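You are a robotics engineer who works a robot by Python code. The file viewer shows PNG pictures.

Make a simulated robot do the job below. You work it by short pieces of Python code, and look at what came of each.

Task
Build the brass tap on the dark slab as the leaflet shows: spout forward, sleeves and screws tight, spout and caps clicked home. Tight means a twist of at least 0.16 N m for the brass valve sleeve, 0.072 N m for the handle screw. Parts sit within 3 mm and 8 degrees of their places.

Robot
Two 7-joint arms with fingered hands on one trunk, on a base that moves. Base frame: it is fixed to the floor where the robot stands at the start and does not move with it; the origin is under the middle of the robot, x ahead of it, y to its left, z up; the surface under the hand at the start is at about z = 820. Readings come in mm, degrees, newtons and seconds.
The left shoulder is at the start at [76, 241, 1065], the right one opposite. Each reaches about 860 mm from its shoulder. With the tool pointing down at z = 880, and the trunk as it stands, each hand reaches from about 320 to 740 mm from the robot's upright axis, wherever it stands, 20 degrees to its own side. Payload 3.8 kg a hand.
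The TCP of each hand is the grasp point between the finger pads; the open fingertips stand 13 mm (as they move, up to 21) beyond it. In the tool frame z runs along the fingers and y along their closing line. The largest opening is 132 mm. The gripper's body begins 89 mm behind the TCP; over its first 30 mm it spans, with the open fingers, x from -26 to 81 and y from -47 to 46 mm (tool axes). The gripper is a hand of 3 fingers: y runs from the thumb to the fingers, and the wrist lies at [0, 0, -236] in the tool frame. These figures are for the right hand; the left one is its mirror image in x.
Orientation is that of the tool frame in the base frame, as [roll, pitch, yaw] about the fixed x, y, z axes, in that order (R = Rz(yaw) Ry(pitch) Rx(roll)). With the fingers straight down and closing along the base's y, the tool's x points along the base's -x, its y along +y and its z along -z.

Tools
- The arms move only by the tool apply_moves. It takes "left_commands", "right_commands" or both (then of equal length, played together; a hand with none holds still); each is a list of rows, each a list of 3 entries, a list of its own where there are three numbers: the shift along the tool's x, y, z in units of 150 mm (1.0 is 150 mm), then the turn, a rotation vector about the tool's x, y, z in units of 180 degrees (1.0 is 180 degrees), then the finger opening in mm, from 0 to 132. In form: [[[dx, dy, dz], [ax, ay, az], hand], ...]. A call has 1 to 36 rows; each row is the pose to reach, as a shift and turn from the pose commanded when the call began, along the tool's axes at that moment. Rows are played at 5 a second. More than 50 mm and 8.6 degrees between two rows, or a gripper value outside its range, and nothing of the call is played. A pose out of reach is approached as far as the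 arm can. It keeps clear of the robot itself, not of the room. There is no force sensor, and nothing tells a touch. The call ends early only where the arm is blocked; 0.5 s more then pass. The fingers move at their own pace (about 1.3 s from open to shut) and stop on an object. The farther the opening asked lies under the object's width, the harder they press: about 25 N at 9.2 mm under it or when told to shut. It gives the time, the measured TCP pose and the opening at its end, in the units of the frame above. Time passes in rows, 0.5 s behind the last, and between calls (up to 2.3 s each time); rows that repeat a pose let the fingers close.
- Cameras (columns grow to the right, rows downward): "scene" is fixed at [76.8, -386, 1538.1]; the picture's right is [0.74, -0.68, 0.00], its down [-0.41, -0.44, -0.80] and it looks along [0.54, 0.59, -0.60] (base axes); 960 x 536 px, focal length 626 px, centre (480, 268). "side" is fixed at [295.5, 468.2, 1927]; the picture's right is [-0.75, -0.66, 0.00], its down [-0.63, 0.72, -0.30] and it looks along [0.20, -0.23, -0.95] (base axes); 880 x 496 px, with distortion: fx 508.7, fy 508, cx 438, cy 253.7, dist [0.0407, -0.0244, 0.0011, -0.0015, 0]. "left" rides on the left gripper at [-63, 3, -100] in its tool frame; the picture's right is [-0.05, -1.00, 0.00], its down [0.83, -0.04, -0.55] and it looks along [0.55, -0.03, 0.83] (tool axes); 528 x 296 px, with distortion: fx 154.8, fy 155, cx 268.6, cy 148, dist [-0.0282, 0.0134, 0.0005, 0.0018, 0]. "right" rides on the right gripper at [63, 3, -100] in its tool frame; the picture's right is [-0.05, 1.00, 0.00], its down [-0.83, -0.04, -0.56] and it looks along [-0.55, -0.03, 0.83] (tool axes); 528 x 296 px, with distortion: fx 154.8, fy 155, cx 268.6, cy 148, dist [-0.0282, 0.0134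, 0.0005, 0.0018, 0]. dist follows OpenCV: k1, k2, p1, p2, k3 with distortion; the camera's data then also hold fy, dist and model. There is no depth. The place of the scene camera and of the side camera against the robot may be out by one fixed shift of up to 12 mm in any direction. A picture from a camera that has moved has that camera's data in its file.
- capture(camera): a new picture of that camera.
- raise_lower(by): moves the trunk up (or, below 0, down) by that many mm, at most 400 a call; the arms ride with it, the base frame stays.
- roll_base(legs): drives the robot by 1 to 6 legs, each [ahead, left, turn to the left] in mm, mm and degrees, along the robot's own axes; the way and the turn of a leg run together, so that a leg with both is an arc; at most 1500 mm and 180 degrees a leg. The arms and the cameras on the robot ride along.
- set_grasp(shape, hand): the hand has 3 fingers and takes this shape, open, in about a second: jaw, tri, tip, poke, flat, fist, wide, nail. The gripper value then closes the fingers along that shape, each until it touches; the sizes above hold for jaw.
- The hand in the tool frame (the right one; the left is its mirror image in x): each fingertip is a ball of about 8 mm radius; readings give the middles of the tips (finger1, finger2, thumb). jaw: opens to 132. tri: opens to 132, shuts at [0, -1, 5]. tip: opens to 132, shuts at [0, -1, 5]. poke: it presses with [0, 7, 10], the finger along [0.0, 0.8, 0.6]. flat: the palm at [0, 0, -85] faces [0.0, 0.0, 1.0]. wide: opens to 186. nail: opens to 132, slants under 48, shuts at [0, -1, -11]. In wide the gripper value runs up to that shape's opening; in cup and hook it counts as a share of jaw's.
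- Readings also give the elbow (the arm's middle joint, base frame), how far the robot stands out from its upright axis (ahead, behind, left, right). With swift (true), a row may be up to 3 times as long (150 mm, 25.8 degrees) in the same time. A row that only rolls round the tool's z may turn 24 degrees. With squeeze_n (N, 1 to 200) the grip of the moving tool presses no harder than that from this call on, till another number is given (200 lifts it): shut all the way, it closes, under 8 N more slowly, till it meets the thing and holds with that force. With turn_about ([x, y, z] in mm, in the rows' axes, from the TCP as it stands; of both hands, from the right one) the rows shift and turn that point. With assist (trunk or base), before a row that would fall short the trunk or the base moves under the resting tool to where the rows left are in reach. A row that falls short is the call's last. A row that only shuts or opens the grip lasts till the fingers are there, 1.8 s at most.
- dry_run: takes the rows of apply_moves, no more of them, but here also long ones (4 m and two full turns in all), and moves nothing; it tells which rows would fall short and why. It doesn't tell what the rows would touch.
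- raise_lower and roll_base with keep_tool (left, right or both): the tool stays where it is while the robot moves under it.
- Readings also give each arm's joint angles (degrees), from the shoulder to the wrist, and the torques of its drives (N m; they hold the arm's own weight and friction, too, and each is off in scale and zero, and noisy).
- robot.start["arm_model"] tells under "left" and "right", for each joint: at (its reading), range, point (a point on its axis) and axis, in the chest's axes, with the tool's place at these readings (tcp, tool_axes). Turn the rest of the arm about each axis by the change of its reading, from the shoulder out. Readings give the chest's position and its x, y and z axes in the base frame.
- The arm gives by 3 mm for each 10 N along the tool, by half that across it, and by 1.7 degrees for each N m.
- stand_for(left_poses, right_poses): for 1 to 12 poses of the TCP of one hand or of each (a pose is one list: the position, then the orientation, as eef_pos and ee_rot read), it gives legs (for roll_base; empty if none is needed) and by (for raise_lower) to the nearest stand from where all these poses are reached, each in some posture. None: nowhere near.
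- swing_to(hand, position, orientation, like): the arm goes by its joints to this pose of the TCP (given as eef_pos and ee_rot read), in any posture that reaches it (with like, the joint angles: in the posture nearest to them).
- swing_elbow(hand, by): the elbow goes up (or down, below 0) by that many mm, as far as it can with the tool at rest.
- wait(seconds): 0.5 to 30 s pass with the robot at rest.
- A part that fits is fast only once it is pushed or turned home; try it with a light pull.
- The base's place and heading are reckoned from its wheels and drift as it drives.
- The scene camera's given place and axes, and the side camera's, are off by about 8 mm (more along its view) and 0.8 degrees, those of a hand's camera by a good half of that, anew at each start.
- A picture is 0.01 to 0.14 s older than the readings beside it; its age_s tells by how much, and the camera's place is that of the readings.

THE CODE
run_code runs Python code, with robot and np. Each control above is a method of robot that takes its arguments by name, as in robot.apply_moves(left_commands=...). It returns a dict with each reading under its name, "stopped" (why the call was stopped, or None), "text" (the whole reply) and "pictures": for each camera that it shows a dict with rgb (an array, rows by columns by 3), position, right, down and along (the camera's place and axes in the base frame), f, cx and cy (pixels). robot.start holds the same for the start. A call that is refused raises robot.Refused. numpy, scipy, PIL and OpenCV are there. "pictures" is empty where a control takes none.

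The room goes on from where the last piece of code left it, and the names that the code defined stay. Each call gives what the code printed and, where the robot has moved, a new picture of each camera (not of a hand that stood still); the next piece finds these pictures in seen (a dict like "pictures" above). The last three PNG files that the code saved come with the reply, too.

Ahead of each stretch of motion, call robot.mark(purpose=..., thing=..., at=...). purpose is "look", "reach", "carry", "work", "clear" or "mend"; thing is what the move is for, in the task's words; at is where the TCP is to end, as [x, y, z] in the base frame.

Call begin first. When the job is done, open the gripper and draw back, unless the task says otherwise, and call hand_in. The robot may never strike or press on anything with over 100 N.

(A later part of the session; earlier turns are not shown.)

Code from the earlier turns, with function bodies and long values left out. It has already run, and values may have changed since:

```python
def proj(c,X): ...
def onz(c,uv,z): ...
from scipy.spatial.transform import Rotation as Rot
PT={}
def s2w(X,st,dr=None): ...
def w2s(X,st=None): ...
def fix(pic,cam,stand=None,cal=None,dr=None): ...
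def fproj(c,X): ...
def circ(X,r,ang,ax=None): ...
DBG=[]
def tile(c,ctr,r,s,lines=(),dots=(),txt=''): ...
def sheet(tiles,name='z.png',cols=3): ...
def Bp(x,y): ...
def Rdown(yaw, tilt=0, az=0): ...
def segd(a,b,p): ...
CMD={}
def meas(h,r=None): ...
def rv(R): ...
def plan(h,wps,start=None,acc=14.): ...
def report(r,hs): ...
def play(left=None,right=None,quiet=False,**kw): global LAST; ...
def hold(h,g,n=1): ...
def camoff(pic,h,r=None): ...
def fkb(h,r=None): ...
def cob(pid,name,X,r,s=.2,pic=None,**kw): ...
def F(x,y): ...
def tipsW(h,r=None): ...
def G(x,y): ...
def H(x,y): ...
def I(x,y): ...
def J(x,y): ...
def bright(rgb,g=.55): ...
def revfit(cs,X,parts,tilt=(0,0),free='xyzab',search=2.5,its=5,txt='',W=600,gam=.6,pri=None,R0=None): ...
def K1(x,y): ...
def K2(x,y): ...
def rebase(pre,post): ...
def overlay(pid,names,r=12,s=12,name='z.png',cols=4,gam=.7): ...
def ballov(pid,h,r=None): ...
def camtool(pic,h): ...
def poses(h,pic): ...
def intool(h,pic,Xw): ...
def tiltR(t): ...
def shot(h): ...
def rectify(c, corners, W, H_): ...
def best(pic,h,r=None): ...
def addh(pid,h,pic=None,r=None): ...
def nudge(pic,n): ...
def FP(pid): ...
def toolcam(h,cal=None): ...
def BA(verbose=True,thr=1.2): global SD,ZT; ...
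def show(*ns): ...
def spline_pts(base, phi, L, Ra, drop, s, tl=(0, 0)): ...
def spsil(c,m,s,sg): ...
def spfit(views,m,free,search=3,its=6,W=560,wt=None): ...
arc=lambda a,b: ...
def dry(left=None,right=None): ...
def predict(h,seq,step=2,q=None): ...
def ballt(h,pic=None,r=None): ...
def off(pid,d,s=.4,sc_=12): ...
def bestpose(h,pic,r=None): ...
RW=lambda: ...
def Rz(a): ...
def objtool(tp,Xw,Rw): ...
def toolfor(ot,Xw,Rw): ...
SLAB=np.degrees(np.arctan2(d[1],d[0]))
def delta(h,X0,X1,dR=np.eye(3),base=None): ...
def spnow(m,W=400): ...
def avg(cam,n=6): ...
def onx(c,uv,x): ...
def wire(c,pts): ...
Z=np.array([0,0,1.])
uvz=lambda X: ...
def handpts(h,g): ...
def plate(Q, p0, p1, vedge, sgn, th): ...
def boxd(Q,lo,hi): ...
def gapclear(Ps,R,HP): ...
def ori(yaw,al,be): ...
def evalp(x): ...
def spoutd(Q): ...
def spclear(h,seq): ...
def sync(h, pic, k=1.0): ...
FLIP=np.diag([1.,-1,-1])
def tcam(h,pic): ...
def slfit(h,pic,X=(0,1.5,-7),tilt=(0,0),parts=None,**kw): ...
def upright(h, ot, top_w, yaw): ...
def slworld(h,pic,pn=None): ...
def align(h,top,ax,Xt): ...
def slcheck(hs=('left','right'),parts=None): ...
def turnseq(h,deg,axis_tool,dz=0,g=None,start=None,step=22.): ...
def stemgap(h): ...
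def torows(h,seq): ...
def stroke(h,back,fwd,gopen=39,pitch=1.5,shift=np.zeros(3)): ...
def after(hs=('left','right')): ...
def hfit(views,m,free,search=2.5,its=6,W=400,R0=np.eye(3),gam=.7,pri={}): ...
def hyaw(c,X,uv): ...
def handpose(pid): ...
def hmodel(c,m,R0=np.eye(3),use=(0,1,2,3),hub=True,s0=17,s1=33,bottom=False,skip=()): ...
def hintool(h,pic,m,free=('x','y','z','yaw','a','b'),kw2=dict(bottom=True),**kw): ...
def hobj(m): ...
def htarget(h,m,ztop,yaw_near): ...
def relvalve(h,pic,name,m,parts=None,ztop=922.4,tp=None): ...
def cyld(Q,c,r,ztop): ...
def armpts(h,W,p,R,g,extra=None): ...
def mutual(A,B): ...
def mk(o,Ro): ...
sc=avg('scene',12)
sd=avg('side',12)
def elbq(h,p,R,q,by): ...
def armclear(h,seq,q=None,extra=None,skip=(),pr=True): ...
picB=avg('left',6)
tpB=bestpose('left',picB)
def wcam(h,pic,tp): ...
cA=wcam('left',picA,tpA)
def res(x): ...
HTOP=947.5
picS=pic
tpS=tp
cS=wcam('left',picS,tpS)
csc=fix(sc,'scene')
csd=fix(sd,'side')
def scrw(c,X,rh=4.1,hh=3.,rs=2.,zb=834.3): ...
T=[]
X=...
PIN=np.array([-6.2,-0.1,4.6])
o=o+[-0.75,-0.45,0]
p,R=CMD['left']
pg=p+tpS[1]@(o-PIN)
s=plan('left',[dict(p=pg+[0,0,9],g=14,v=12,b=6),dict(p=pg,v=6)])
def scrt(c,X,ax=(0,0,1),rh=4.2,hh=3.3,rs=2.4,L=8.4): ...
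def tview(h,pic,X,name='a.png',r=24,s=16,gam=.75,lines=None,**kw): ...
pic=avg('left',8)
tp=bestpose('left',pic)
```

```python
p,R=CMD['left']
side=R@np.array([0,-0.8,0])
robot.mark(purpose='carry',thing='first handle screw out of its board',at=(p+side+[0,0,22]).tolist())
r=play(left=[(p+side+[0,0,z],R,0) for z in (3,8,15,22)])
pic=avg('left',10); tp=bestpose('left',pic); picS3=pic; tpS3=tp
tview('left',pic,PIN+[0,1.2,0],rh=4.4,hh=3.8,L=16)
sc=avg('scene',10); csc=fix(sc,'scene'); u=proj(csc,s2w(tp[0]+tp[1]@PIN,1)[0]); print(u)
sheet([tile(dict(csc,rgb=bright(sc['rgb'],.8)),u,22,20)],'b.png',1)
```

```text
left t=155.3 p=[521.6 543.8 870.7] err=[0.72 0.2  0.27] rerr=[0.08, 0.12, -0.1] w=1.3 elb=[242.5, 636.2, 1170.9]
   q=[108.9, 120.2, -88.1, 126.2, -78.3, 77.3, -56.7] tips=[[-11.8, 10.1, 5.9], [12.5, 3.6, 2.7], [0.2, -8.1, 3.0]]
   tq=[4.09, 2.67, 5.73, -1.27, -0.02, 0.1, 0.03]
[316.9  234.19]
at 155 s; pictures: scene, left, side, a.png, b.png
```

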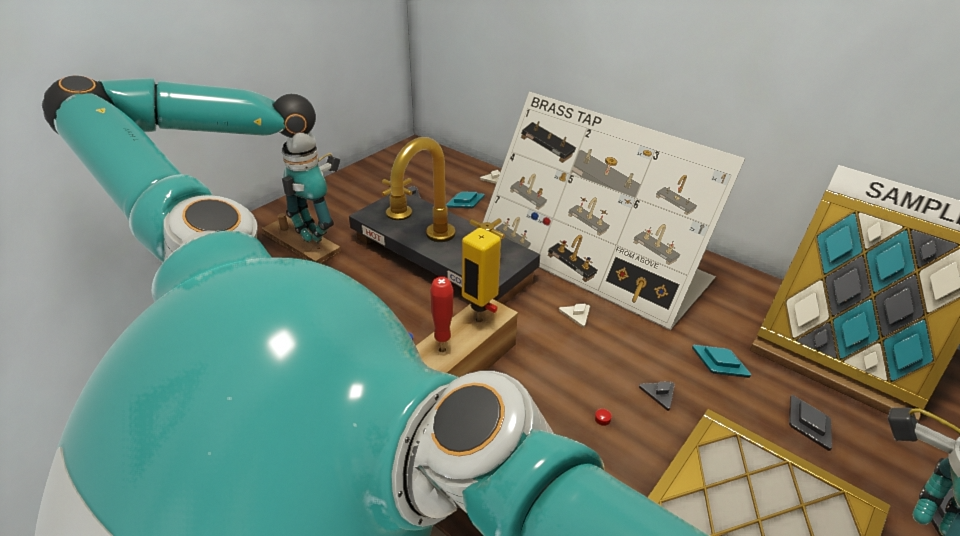

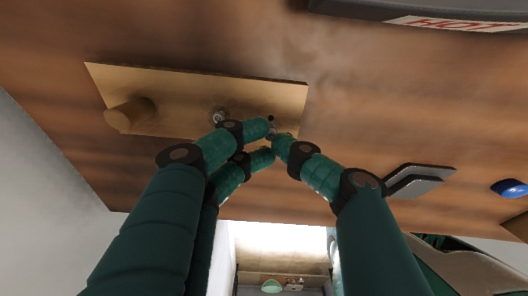

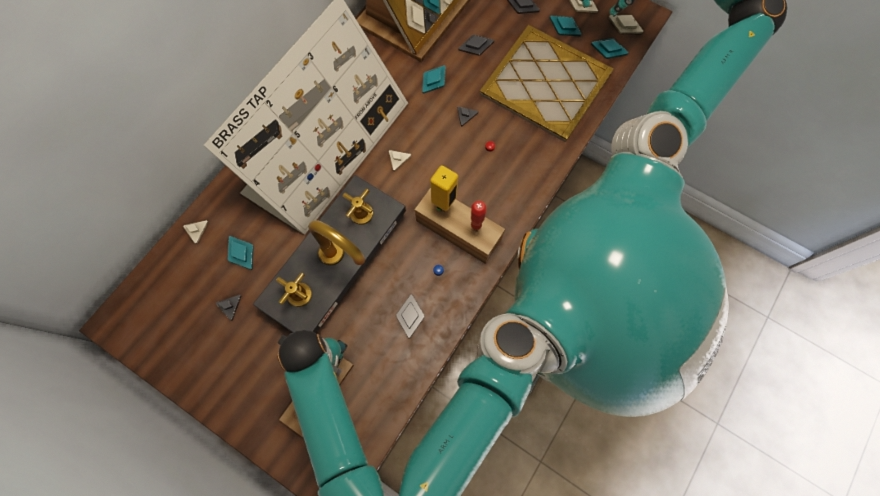

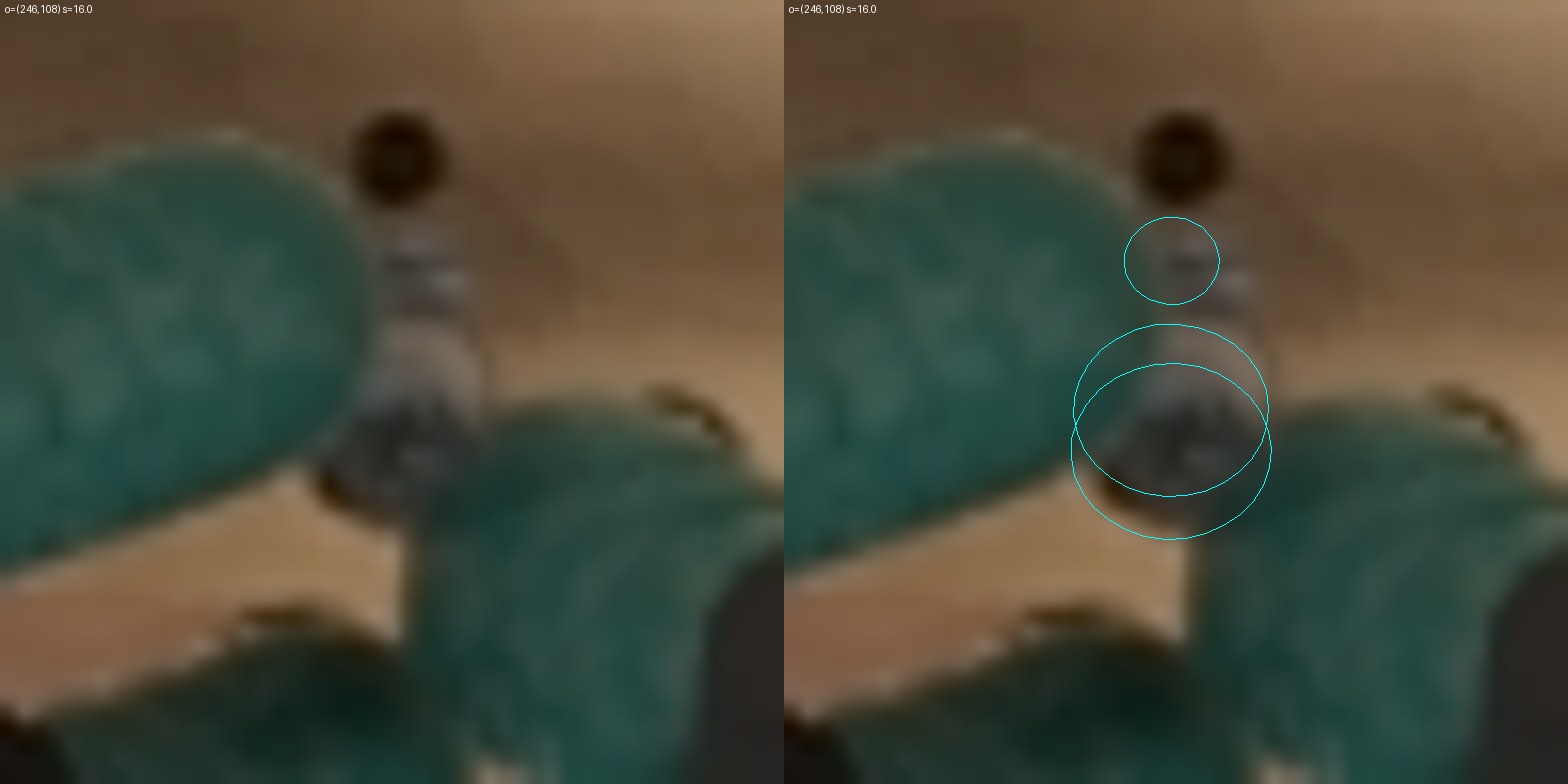

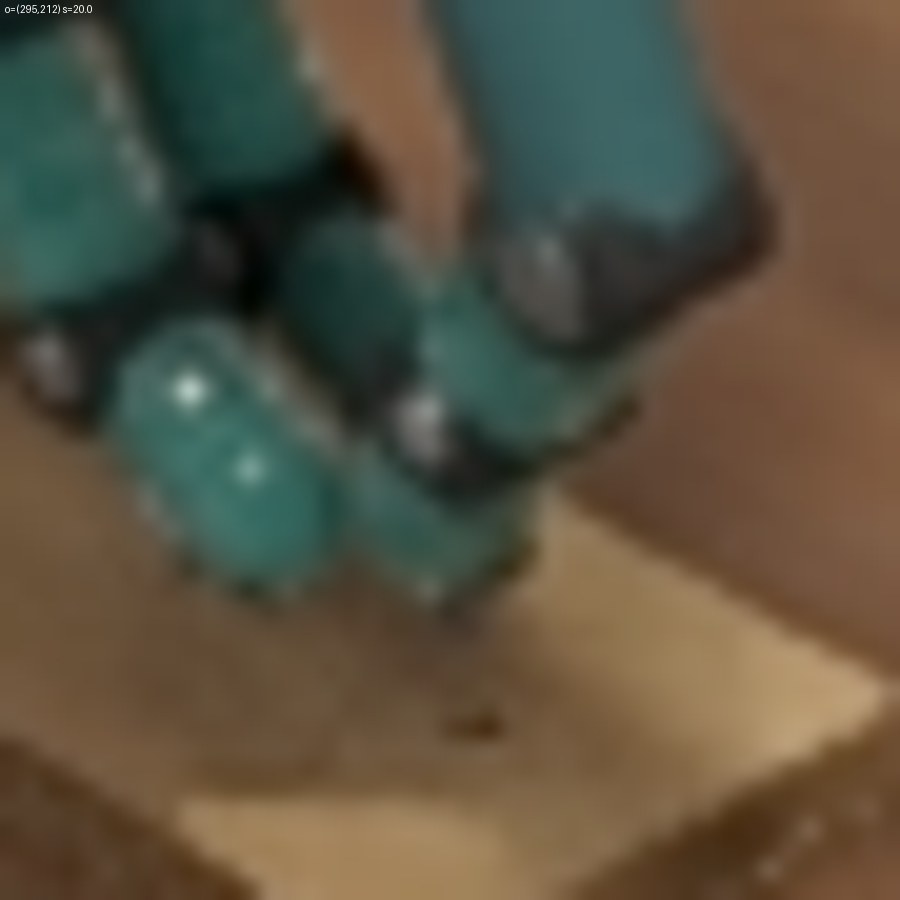

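```python
ct=tcam('left',picS3); cw=wcam('left',picS3,tpS3)
hw=onz(cw,(270.4,117.5),834.3); print('hole world',hw,'tool',objtool(tpS3,hw,np.eye(3))[0])
def scr2(c,Hd,Tp,rh=4.4,hh=3.8,rs=2.4):
    Hd=np.array(Hd,float);Tp=np.array(Tp,float); L=np.linalg.norm(Tp-Hd)-hh/2
    out=scrt(c,Hd,Tp-Hd,rh,hh,rs,L); ax=(Tp-Hd)/np.linalg.norm(Tp-Hd); n=np.cross(ax,Tp-c['position']); n/=np.linalg.norm(n)
    return out+[fproj(c,np.array([Hd+ax*hh/2+s*rs*n,Tp+s*rs*n])) for s in(-1,1)]
def chroma(rgb):
    f=rgb.astype(float)+8; b=f[...,2]/f[...,0]; g=np.clip((b-.3)/.7,0,1)*255; return np.dstack([g]*3).astype(np.uint8)
def sview(h,pic,Hd,Tp,name='a.png',r=20,s=13,gam=.75,lines=[]):
    c=tcam(h,dict(rgb=bright(pic['rgb'],gam))); u=proj(c,(np.array(Hd)+Tp)/2); L=scr2(c,Hd,Tp)+lines
    sheet([tile(c,u,r,s,[]),tile(c,u,r,s,L),tile(dict(c,rgb=chroma(pic['rgb'])),u,r,s,L)],name,3)
SH,ST=np.array([-6.4,0.7,4.6]),np.array([-6.1,-0.4,22.5])
sview('left',picS3,SH,ST)
def scrpose(name,SH,ST,ztip,yaw,k=1.):
    ax=(SH-ST)/np.linalg.norm(SH-ST); ax=k*ax+(1-k)*np.array([0,0,-1.]); R=Rdown(yaw); R=Rot.align_vectors([Z],[R@ax])[0].as_matrix()@R
    return w2s(np.r_[PT[name][:2],ztip])-R@ST,R
pt,Rt=scrpose('hot_top',SH,ST,HTOP+7,170)
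p,R=CMD['left']
Rm=R@Rot.from_rotvec(np.radians(rv(R.T@Rt))*.45).as_matrix(); Rm2=R@Rot.from_rotvec(np.radians(rv(R.T@Rt))*.92).as_matrix()
sL=plan('left',[dict(p=[545,535,985],R=Rm,b=60),dict(p=pt+[0,0,25],R=Rm2,b=25),dict(p=pt,R=Rt,v=12)])
AL,q=armclear('left',sL,extra=np.array([[*ST,3]]))
print(spclear('left',turnseq('left',160,ST,0,10,start=(pt-[0,0,12],Rt))))
ok=dry(left=sL)
```

```text
hole world [523.08 544.75 834.3 ] tool [-5.94  0.49 36.3 ]
left 13 rows {'yellow': (269, 12), 'red': (231, 12), 'peg': (68, 0), 'hot': (8, 12), 'cold': (161, 12), 'spout': (45, 12), 'wall': (71, 2)} ikerr 0.0 
   end elbow [ 422.  595. 1168.] q [120.  87. -78.  95. -74. 101.  21.] 
   qmin [109.  87. -88.  94. -78.  78. -56.] qmax [122. 121. -75. 126. -70. 104.  21.]
[45. 51. 39. 34. 41. 55. 46. 27. 21.]
every row is in reach
at 155 s; pictures: scene, side, a.png
```

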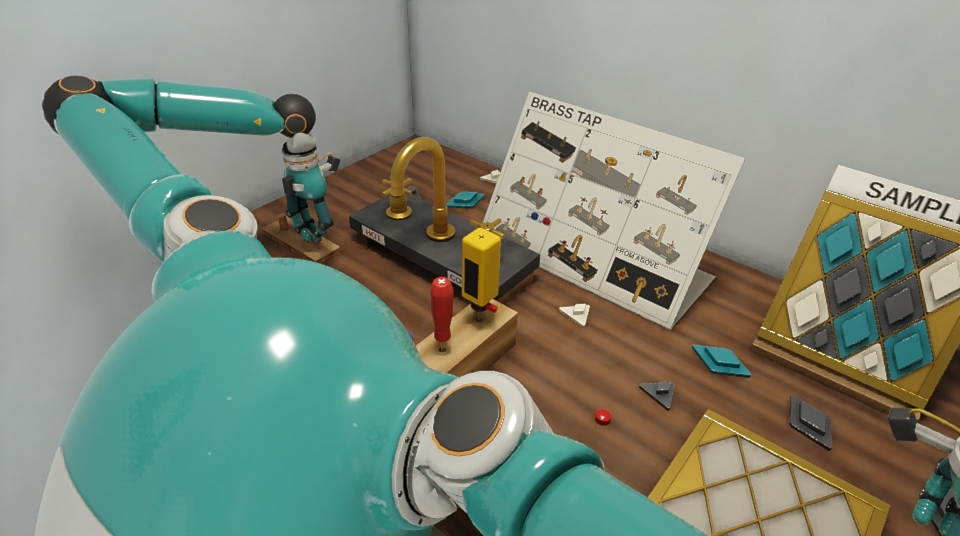

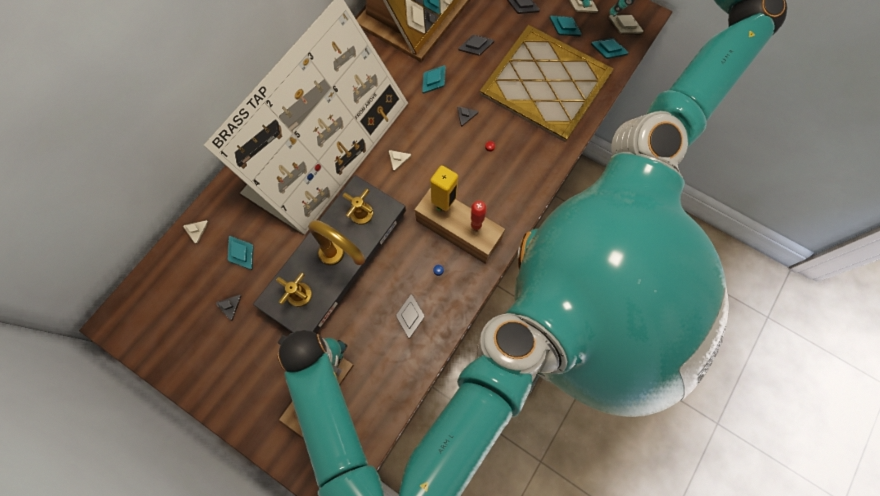

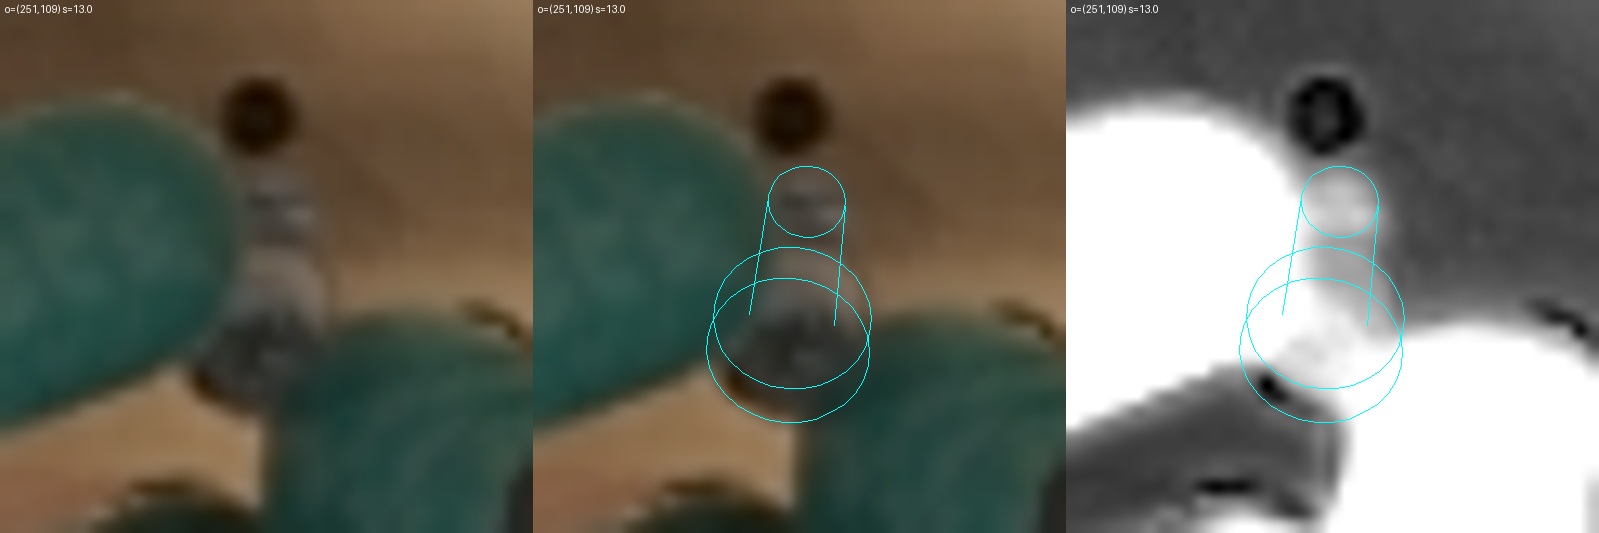

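```python
SH,ST=np.array([-6.4,0.5,4.6]),np.array([-6.1,-0.5,22.5])
pt,Rt=scrpose('hot_top',SH,ST,HTOP+8,170)
sL=plan('left',[dict(p=[545,535,985],R=Rm,b=60),dict(p=pt+[0,0,25],R=Rm2,b=25),dict(p=pt,R=Rt,v=12)])
robot.mark(purpose='carry',thing='first handle screw to the hot handle',at=pt.tolist())
r=play(left=sL)
pic=avg('left',10); tp=bestpose('left',pic)
o,Ro=objtool(tp,np.r_[PT['hot_top'][:2],HTOP],Rz(SLAB)); m0=mk(o,Ro); print(m0)
c=tcam('left',pic)
sview('left',pic,SH,ST,r=36,s=7.3,lines=[u for u,n in hmodel(c,m0,FLIP)])
```

```text
left t=158.3 p=[677.4 477.2 977.8] err=[ 1.36  0.64 -0.09] rerr=[-0.02, 0.21, 0.03] w=0.0 elb=[421.6, 593.8, 1165.8]
   q=[119.7, 87.0, -77.0, 94.9, -74.0, 101.0, 20.6] tips=[[-11.8, 8.8, 5.9], [12.5, 3.6, 2.7], [0.2, -8.8, 3.9]]
   tq=[10.41, 3.39, 6.32, -0.96, -0.07, 0.08, -0.07]
{'x': np.float64(-4.8417573971560515), 'y': np.float64(0.39325535120948724), 'z': np.float64(30.269683790918513), 'yaw': np.float64(-162.45503501922417), 'a': np.float64(3.4499557544770263), 'b': np.float64(0.8455039632459322), 'ri': 2.703354250628613, 'zs': -6.634813621964343, 'rs': 4.739653223843752, 'rh': 11.758088057027658, 'hh': 17.656925706846568}
at 158 s; pictures: scene, left, side, a.png
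```

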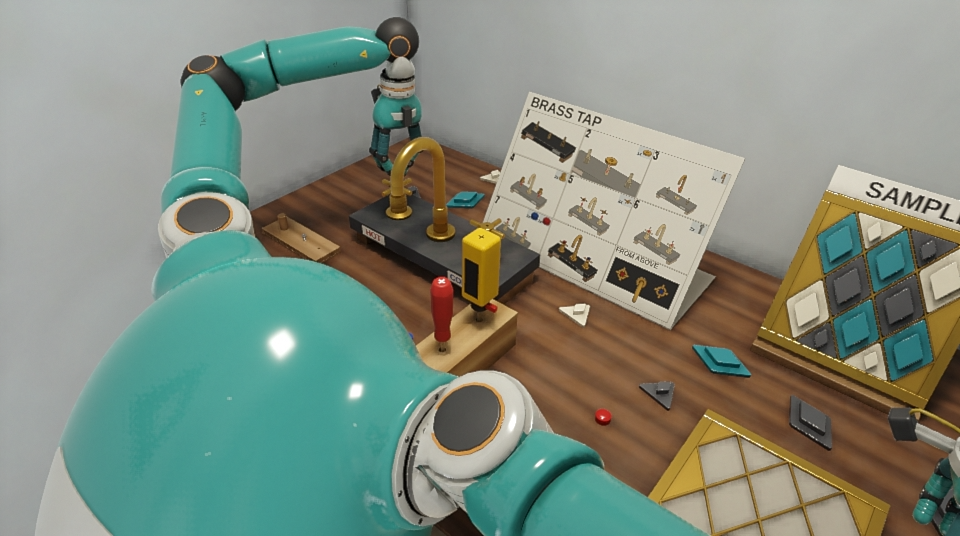

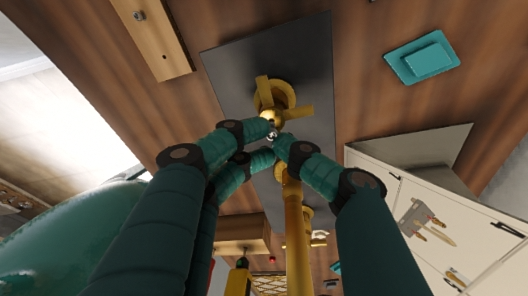

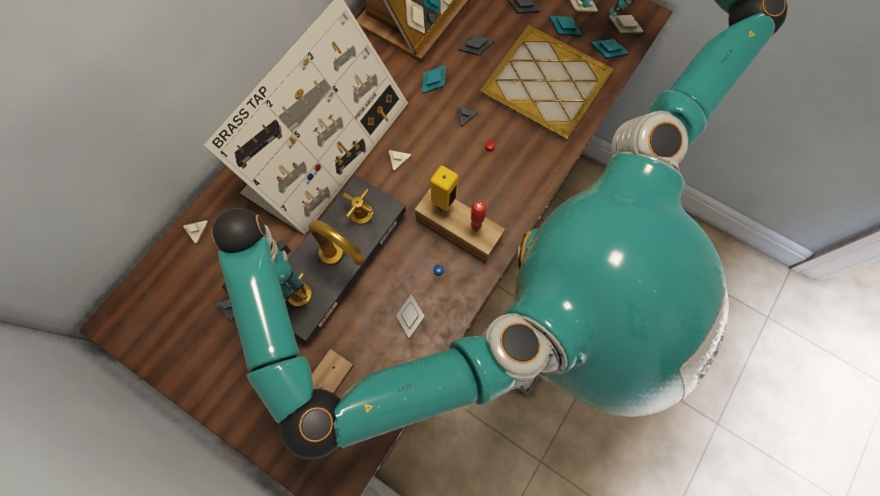

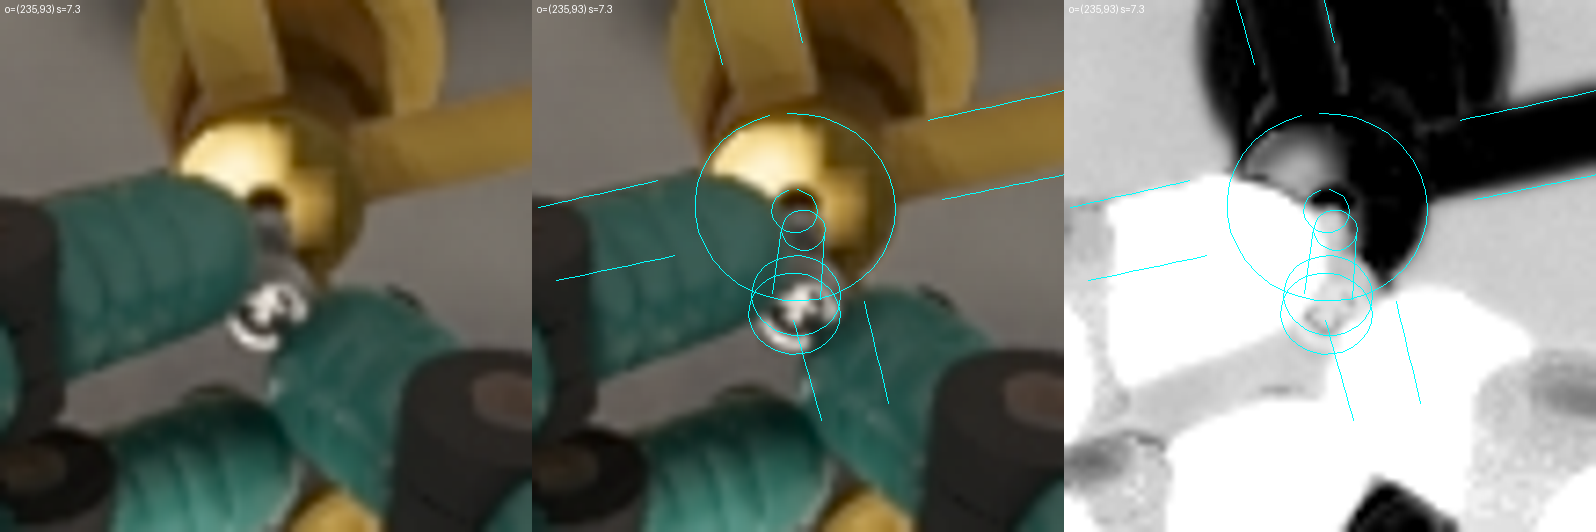

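```python
picS4=pic; tpS4=tp
DBG.clear()
fH,e=revfit(c,[m0['x'],m0['y']-.4,m0['z']],[(2.7,0,(120,240),None),(11.76,0,(165,275),None)],tilt=(m0['a'],m0['b']),free='xy',R0=FLIP,search=1.3,W=500); print(fH,e)
def holeline(c,f,r=2.7): return fproj(c,circ(np.array(f[:3]),r,np.arange(0,361,10),tiltR(f[3:5])@FLIP))
def sview(h,pic,Hd,Tp,name='a.png',r=14,s=18,gam=.75,lines=[],ctr=None):
    c=tcam(h,dict(rgb=bright(pic['rgb'],gam))); u=proj(c,(np.array(Hd)+Tp)/2) if ctr is None else ctr; L=scr2(c,Hd,Tp)+lines
    sheet([tile(c,u,r,s,[]),tile(c,u,r,s,L),tile(dict(c,rgb=chroma(pic['rgb'])),u,r,s,L)],name,3)
sview('left',pic,SH,ST,lines=[holeline(c,fH)])
sheet(DBG,'b.png',2)
sc=avg('scene',10); csc=fix(sc,'scene'); u=proj(csc,np.r_[PT['hot_top'][:2],960])
W2=lambda X:s2w(tp[0]+tp[1]@np.array(X),1)[0]
sheet([tile(dict(csc,rgb=bright(sc['rgb'],.8)),u,18,20),tile(dict(csc,rgb=bright(sc['rgb'],.8)),u,18,20,[fproj(csc,np.array([W2(SH),W2(ST)]))])],'c.png',2)
```

```text
[-5.2  -0.09 30.27  3.45  0.85] 0.15
at 158 s; pictures: a.png, b.png, c.png
```

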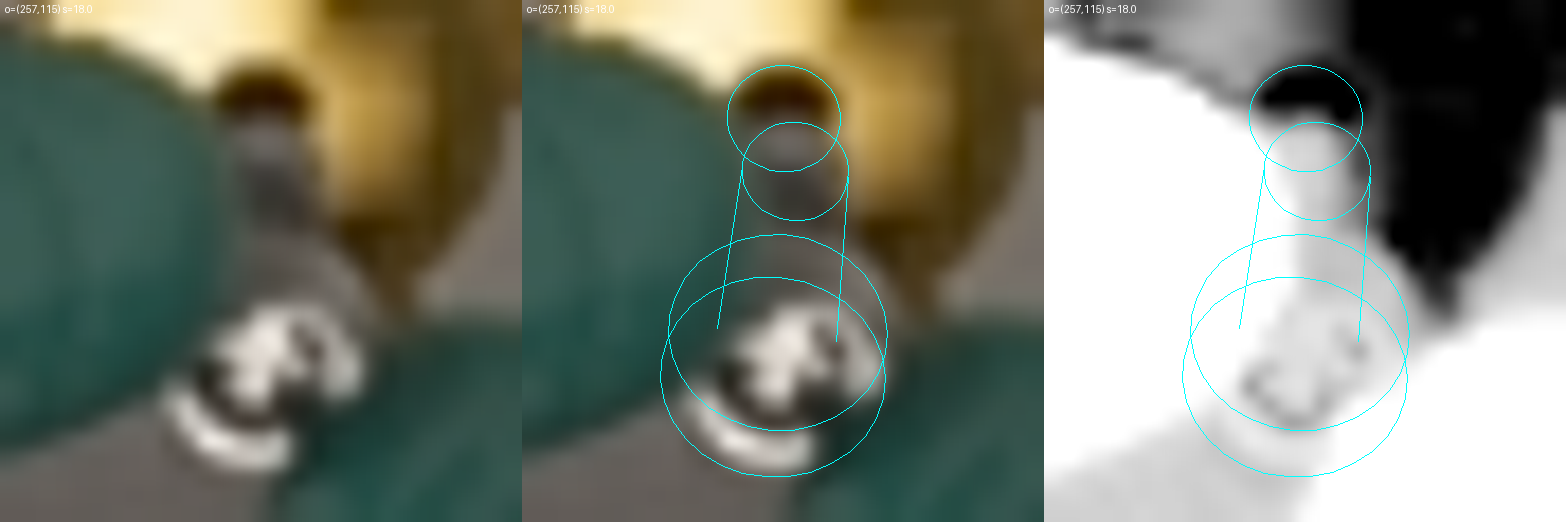

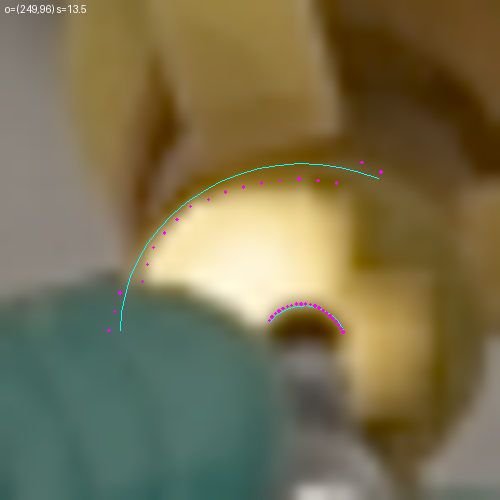

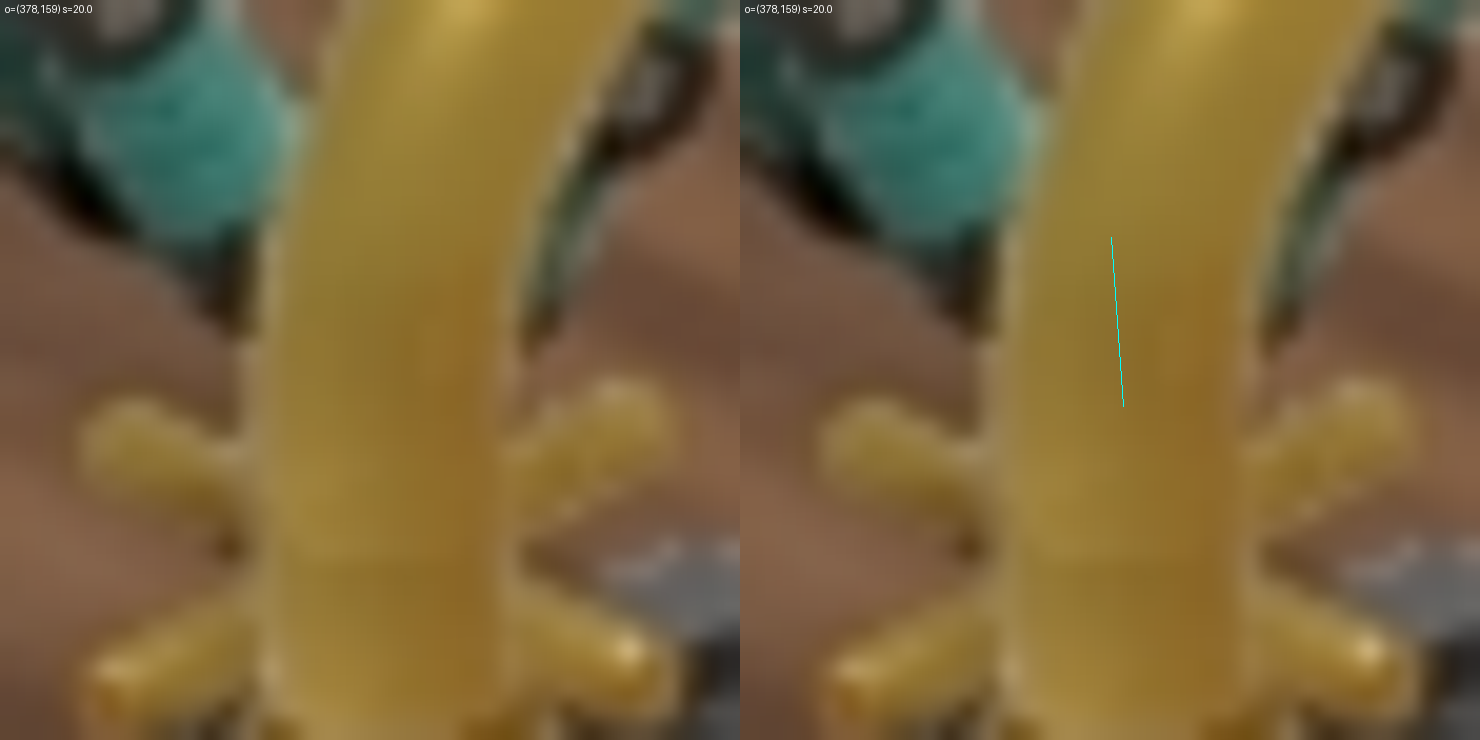

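```python
SH,ST=np.array([-6.4,0.6,4.6]),np.array([-6.3,-0.3,22.8])
def hoff(tp,H,ST):
    d=tp[1]@(np.array(H[:3])-ST); return d
d=hoff(tpS4,fH,ST); print(d)
# reference fit of the spokes and flange in this picture, to track the hole once the tip hides it
DBG.clear()
kw2=dict(use=(0,1,2,3),hub=False)
ls=hmodel(c,m0,FLIP,**kw2); print([u.mean(0).round() for u,n in ls])
p,R=CMD['left']; tgt=p+np.r_[d[:2]*.9,-5.5]
robot.mark(purpose='carry',thing='first handle screw into the hot handle',at=tgt.tolist())
r=play(left=[(p+(tgt-p)*np.array([1,1,.5]),R,0),(tgt,R,0)])
pic=avg('left',10); tp=bestpose('left',pic); c=tcam('left',pic)
o,Ro=objtool(tp,np.r_[PT['hot_top'][:2],HTOP],Rz(SLAB)); m1=mk(o,Ro); print(o)
sview('left',pic,SH,ST,lines=[holeline(c,[*o,m1['a'],m1['b']])])
```

```text
[-0.82 -0.86 -7.46]
[array([258.,  92.]), array([269.,  89.]), array([246., 129.]), array([243., 119.]), array([282., 141.]), array([272., 143.]), array([298., 107.]), array([300., 118.])]
left t=159.0 p=[676.9 475.7 972.1] err=[ 1.6  -0.08 -0.29] rerr=[-0.02, 0.21, -0.07] w=0.0 elb=[423.7, 598.4, 1166.9]
   q=[119.2, 87.1, -77.0, 95.5, -74.1, 100.3, 20.8] tips=[[-11.8, 8.8, 5.9], [12.5, 3.6, 2.7], [0.2, -8.8, 3.9]]
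   tq=[10.13, 2.78, 6.02, -1.34, -0.1, 0.06, -0.04]
[-5.64  0.82 25.1 ]
at 159 s; pictures: scene, left, side, a.png
```

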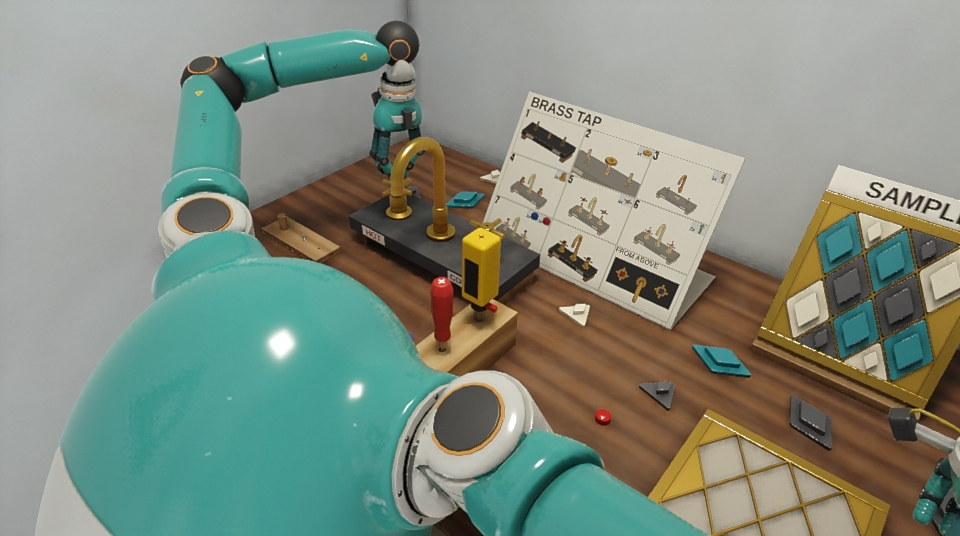

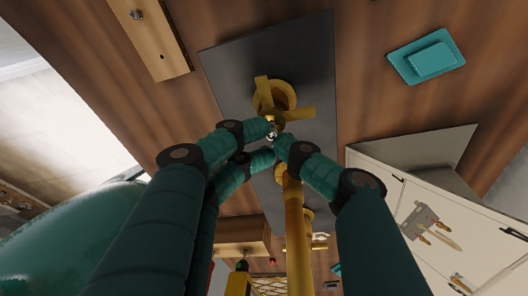

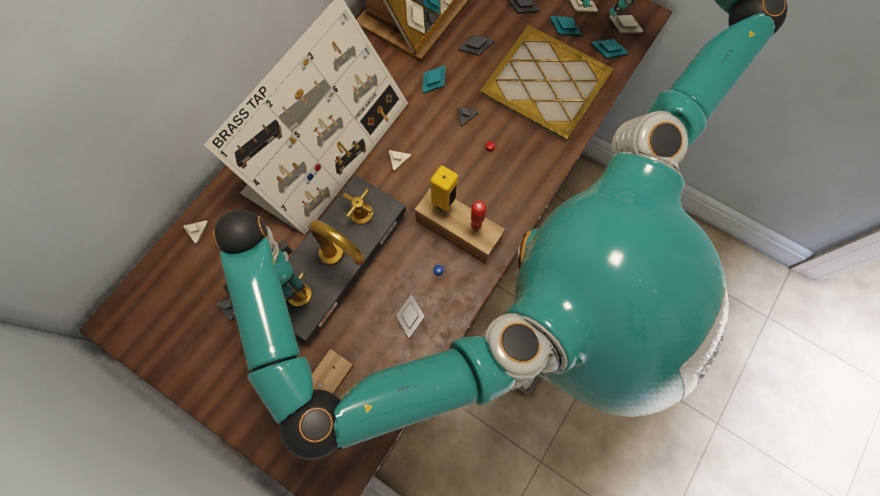

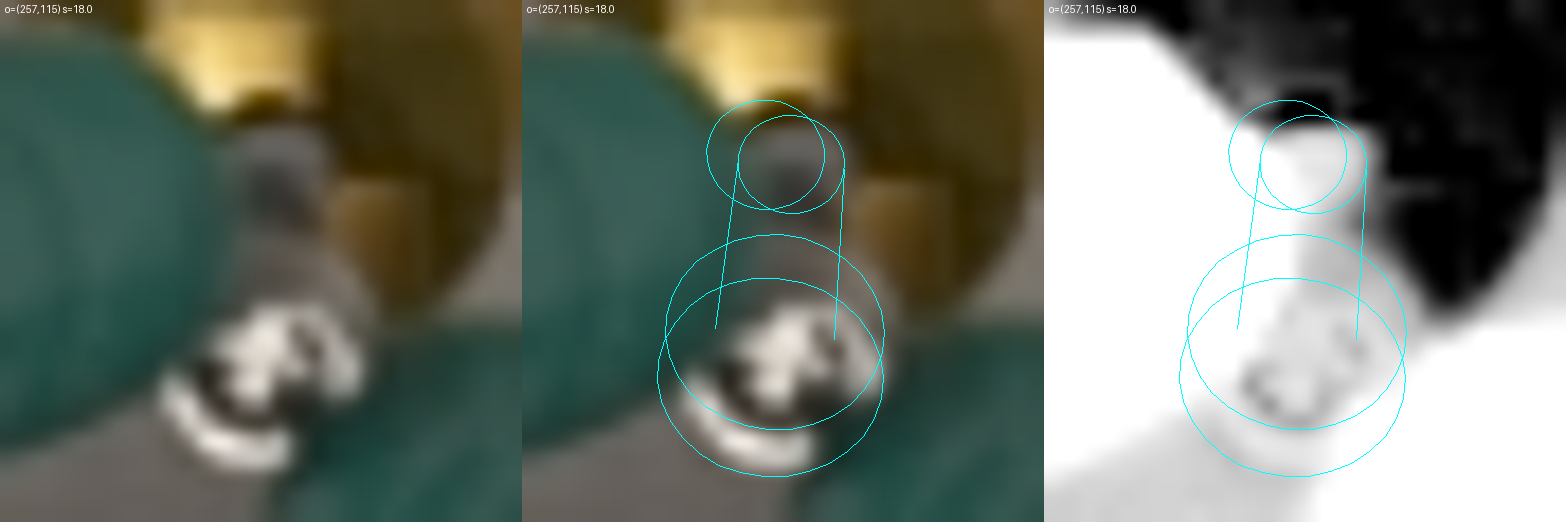

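```python
picS5=pic
p,R=CMD['left']; sd_=R@np.array([0,0.25,0]); tgt=p+np.r_[sd_[:2],-8]
robot.mark(purpose='carry',thing='first handle screw into the hot handle',at=tgt.tolist())
r=play(left=[(p+np.r_[sd_[:2],-z],R,0) for z in (1.5,3.5,6,8)])
pic=avg('left',10); tp=bestpose('left',pic); c=tcam('left',pic)
o,Ro=objtool(tp,np.r_[PT['hot_top'][:2],HTOP],Rz(SLAB)); m1=mk(o,Ro); print(o)
sview('left',pic,SH,ST,lines=[holeline(c,[*o,m1['a'],m1['b']])])
```

```text
left t=160.2 p=[676.2 474.6 964.4] err=[ 1.14 -1.22  0.01] rerr=[-0.02, 0.21, -0.07] w=0.0 elb=[422.5, 596.7, 1162.3]
   q=[118.3, 87.1, -77.2, 96.3, -74.4, 99.2, 21.2] tips=[[-11.8, 8.8, 5.9], [12.5, 3.6, 2.7], [0.2, -8.8, 3.9]]
   tq=[10.21, 3.5, 6.15, -1.37, -0.06, -0.03, -0.04]
[-7.66  0.45 16.66]
at 160 s; pictures: scene, left, side, a.png
```

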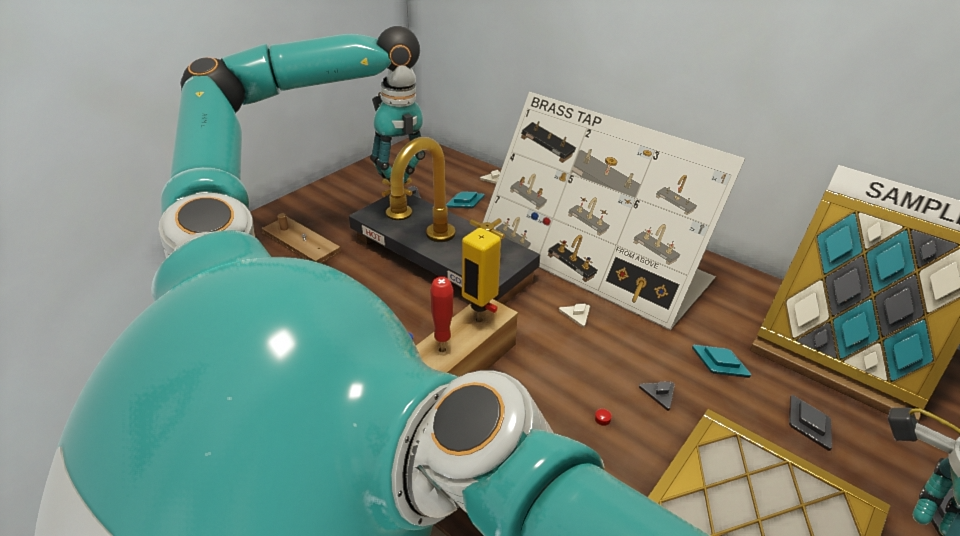

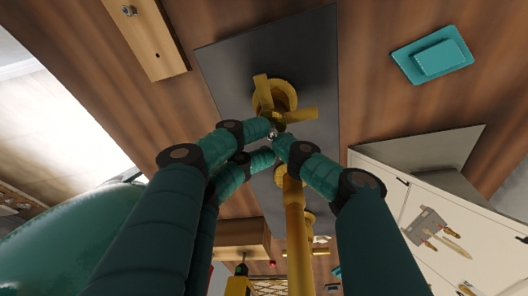

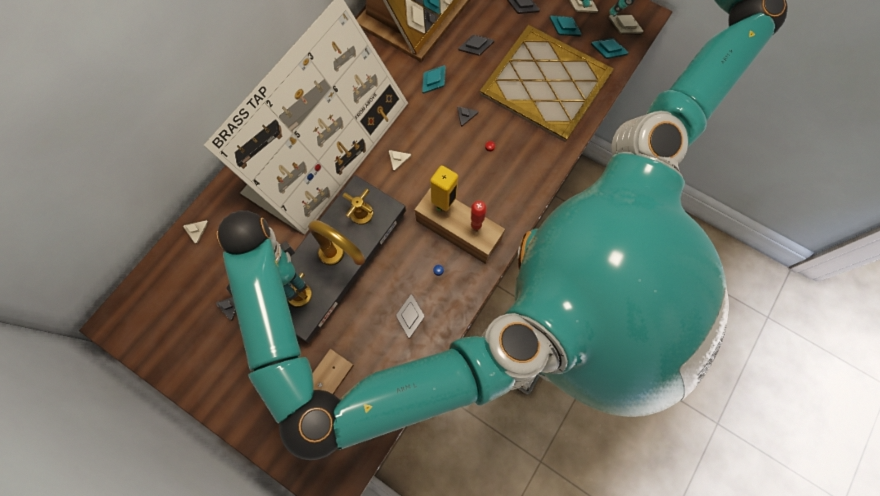

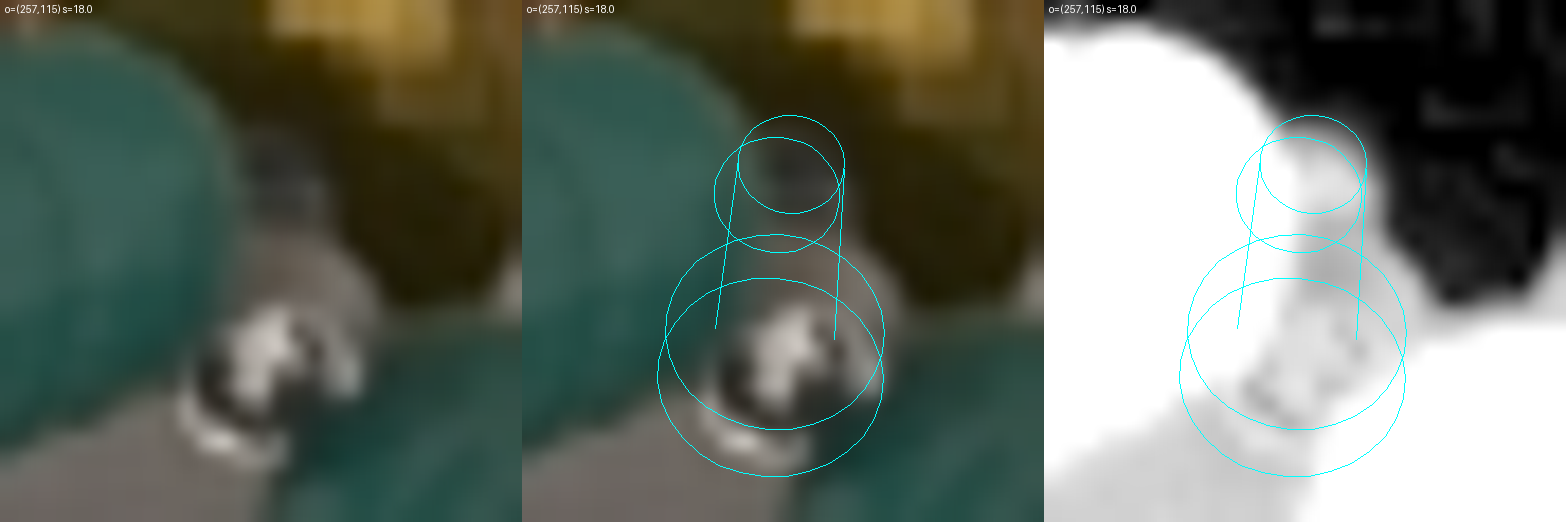

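```python
picS6=pic
p,R=CMD['left']; sd_=R@np.array([-1.2,-0.1,0]); tgt=p+np.r_[sd_[:2],-2.6]
robot.mark(purpose='carry',thing='first handle screw into the hot handle',at=tgt.tolist())
r=play(left=[(p+np.r_[sd_[:2],-z],R,0) for z in (1,2.6)])
pic=avg('left',10); tp=bestpose('left',pic); c=tcam('left',pic)
o,Ro=objtool(tp,np.r_[PT['hot_top'][:2],HTOP],Rz(SLAB)); m1=mk(o,Ro); print(o)
sview('left',pic,SH,ST,lines=[holeline(c,[*o,m1['a'],m1['b']])])
```

```text
left t=160.9 p=[676.6 476.3 962.1] err=[ 1.24 -0.69  0.31] rerr=[-0.02, 0.21, -0.07] w=0.0 elb=[422.3, 598.5, 1164.3]
   q=[118.0, 87.4, -77.2, 96.6, -74.6, 98.9, 21.1] tips=[[-11.8, 8.8, 5.9], [12.5, 3.6, 2.7], [0.2, -8.8, 3.9]]
   tq=[10.14, 3.65, 6.21, -0.83, -0.11, 0.04, 0.03]
[-6.57 -0.13 14.56]
at 161 s; pictures: scene, side, a.png
```

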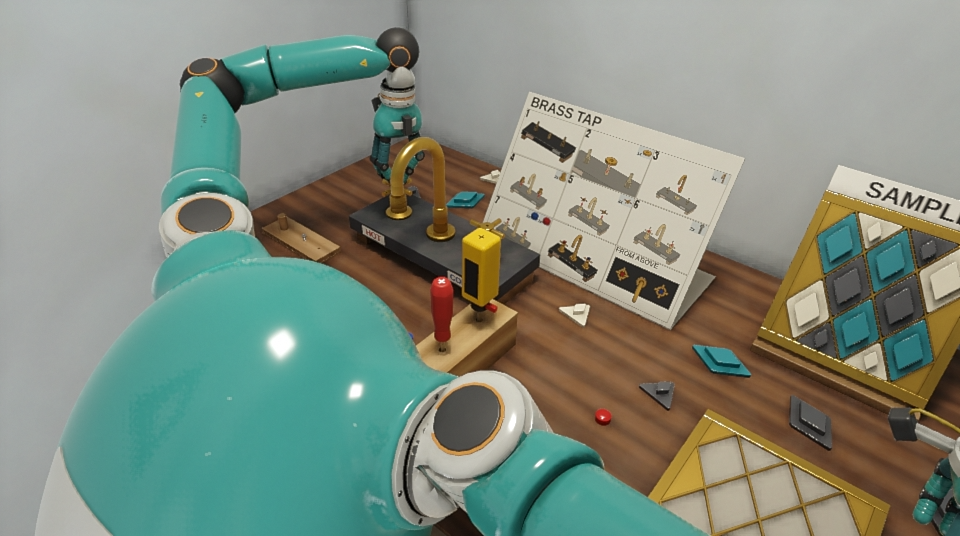

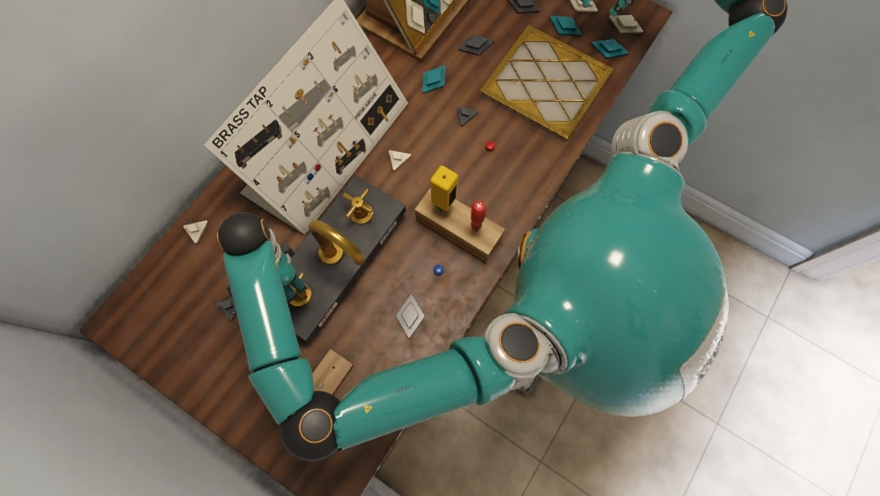

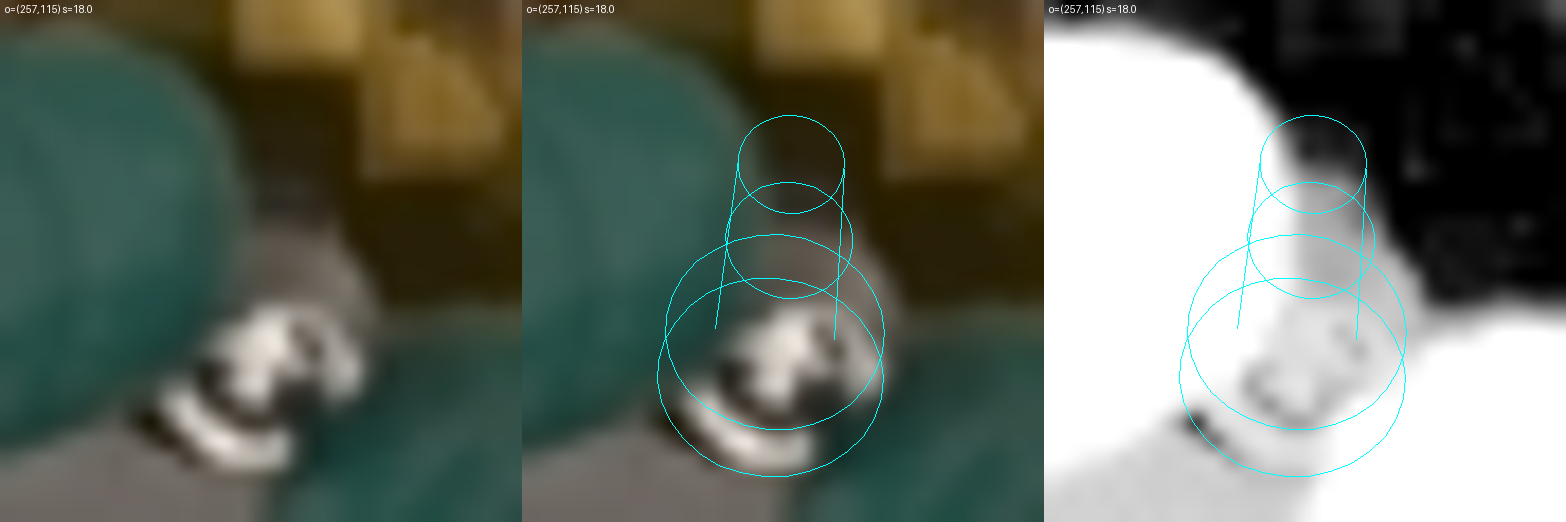

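```python
picS7=pic
p,R=CMD['left']
robot.mark(purpose='clear',thing='let go of the first handle screw',at=(p+[0,0,8]).tolist())
r=play(left=[(p,R,16),(p+[0,0,8],R,16)])
pic=avg('left',10); tp=bestpose('left',pic); c=tcam('left',pic)
o,Ro=objtool(tp,np.r_[PT['hot_top'][:2],HTOP],Rz(SLAB)); m1=mk(o,Ro); print(o)
ax=Ro[:,2]
sview('left',pic,o+ax*(4+1.9),o,lines=[holeline(c,[*o,m1['a'],m1['b']],11.76)],r=18,s=14)
```

```text
left t=162.5 p=[675.6 475.2 970.8] err=[ 0.24 -1.79  1.01] rerr=[-0.02, 0.21, -0.07] w=15.8 elb=[421.6, 596.2, 1164.7]
   q=[118.8, 87.3, -76.7, 96.1, -74.2, 100.2, 21.1] tips=[[-12.1, 16.4, 5.9], [12.9, 15.1, 4.9], [-0.5, -16.8, 4.5]]
   tq=[10.44, 3.61, 6.13, -0.91, -0.04, 0.13, 0.04]
[-6.95 -1.28 23.4 ]
at 163 s; pictures: scene, left, side, a.png
```

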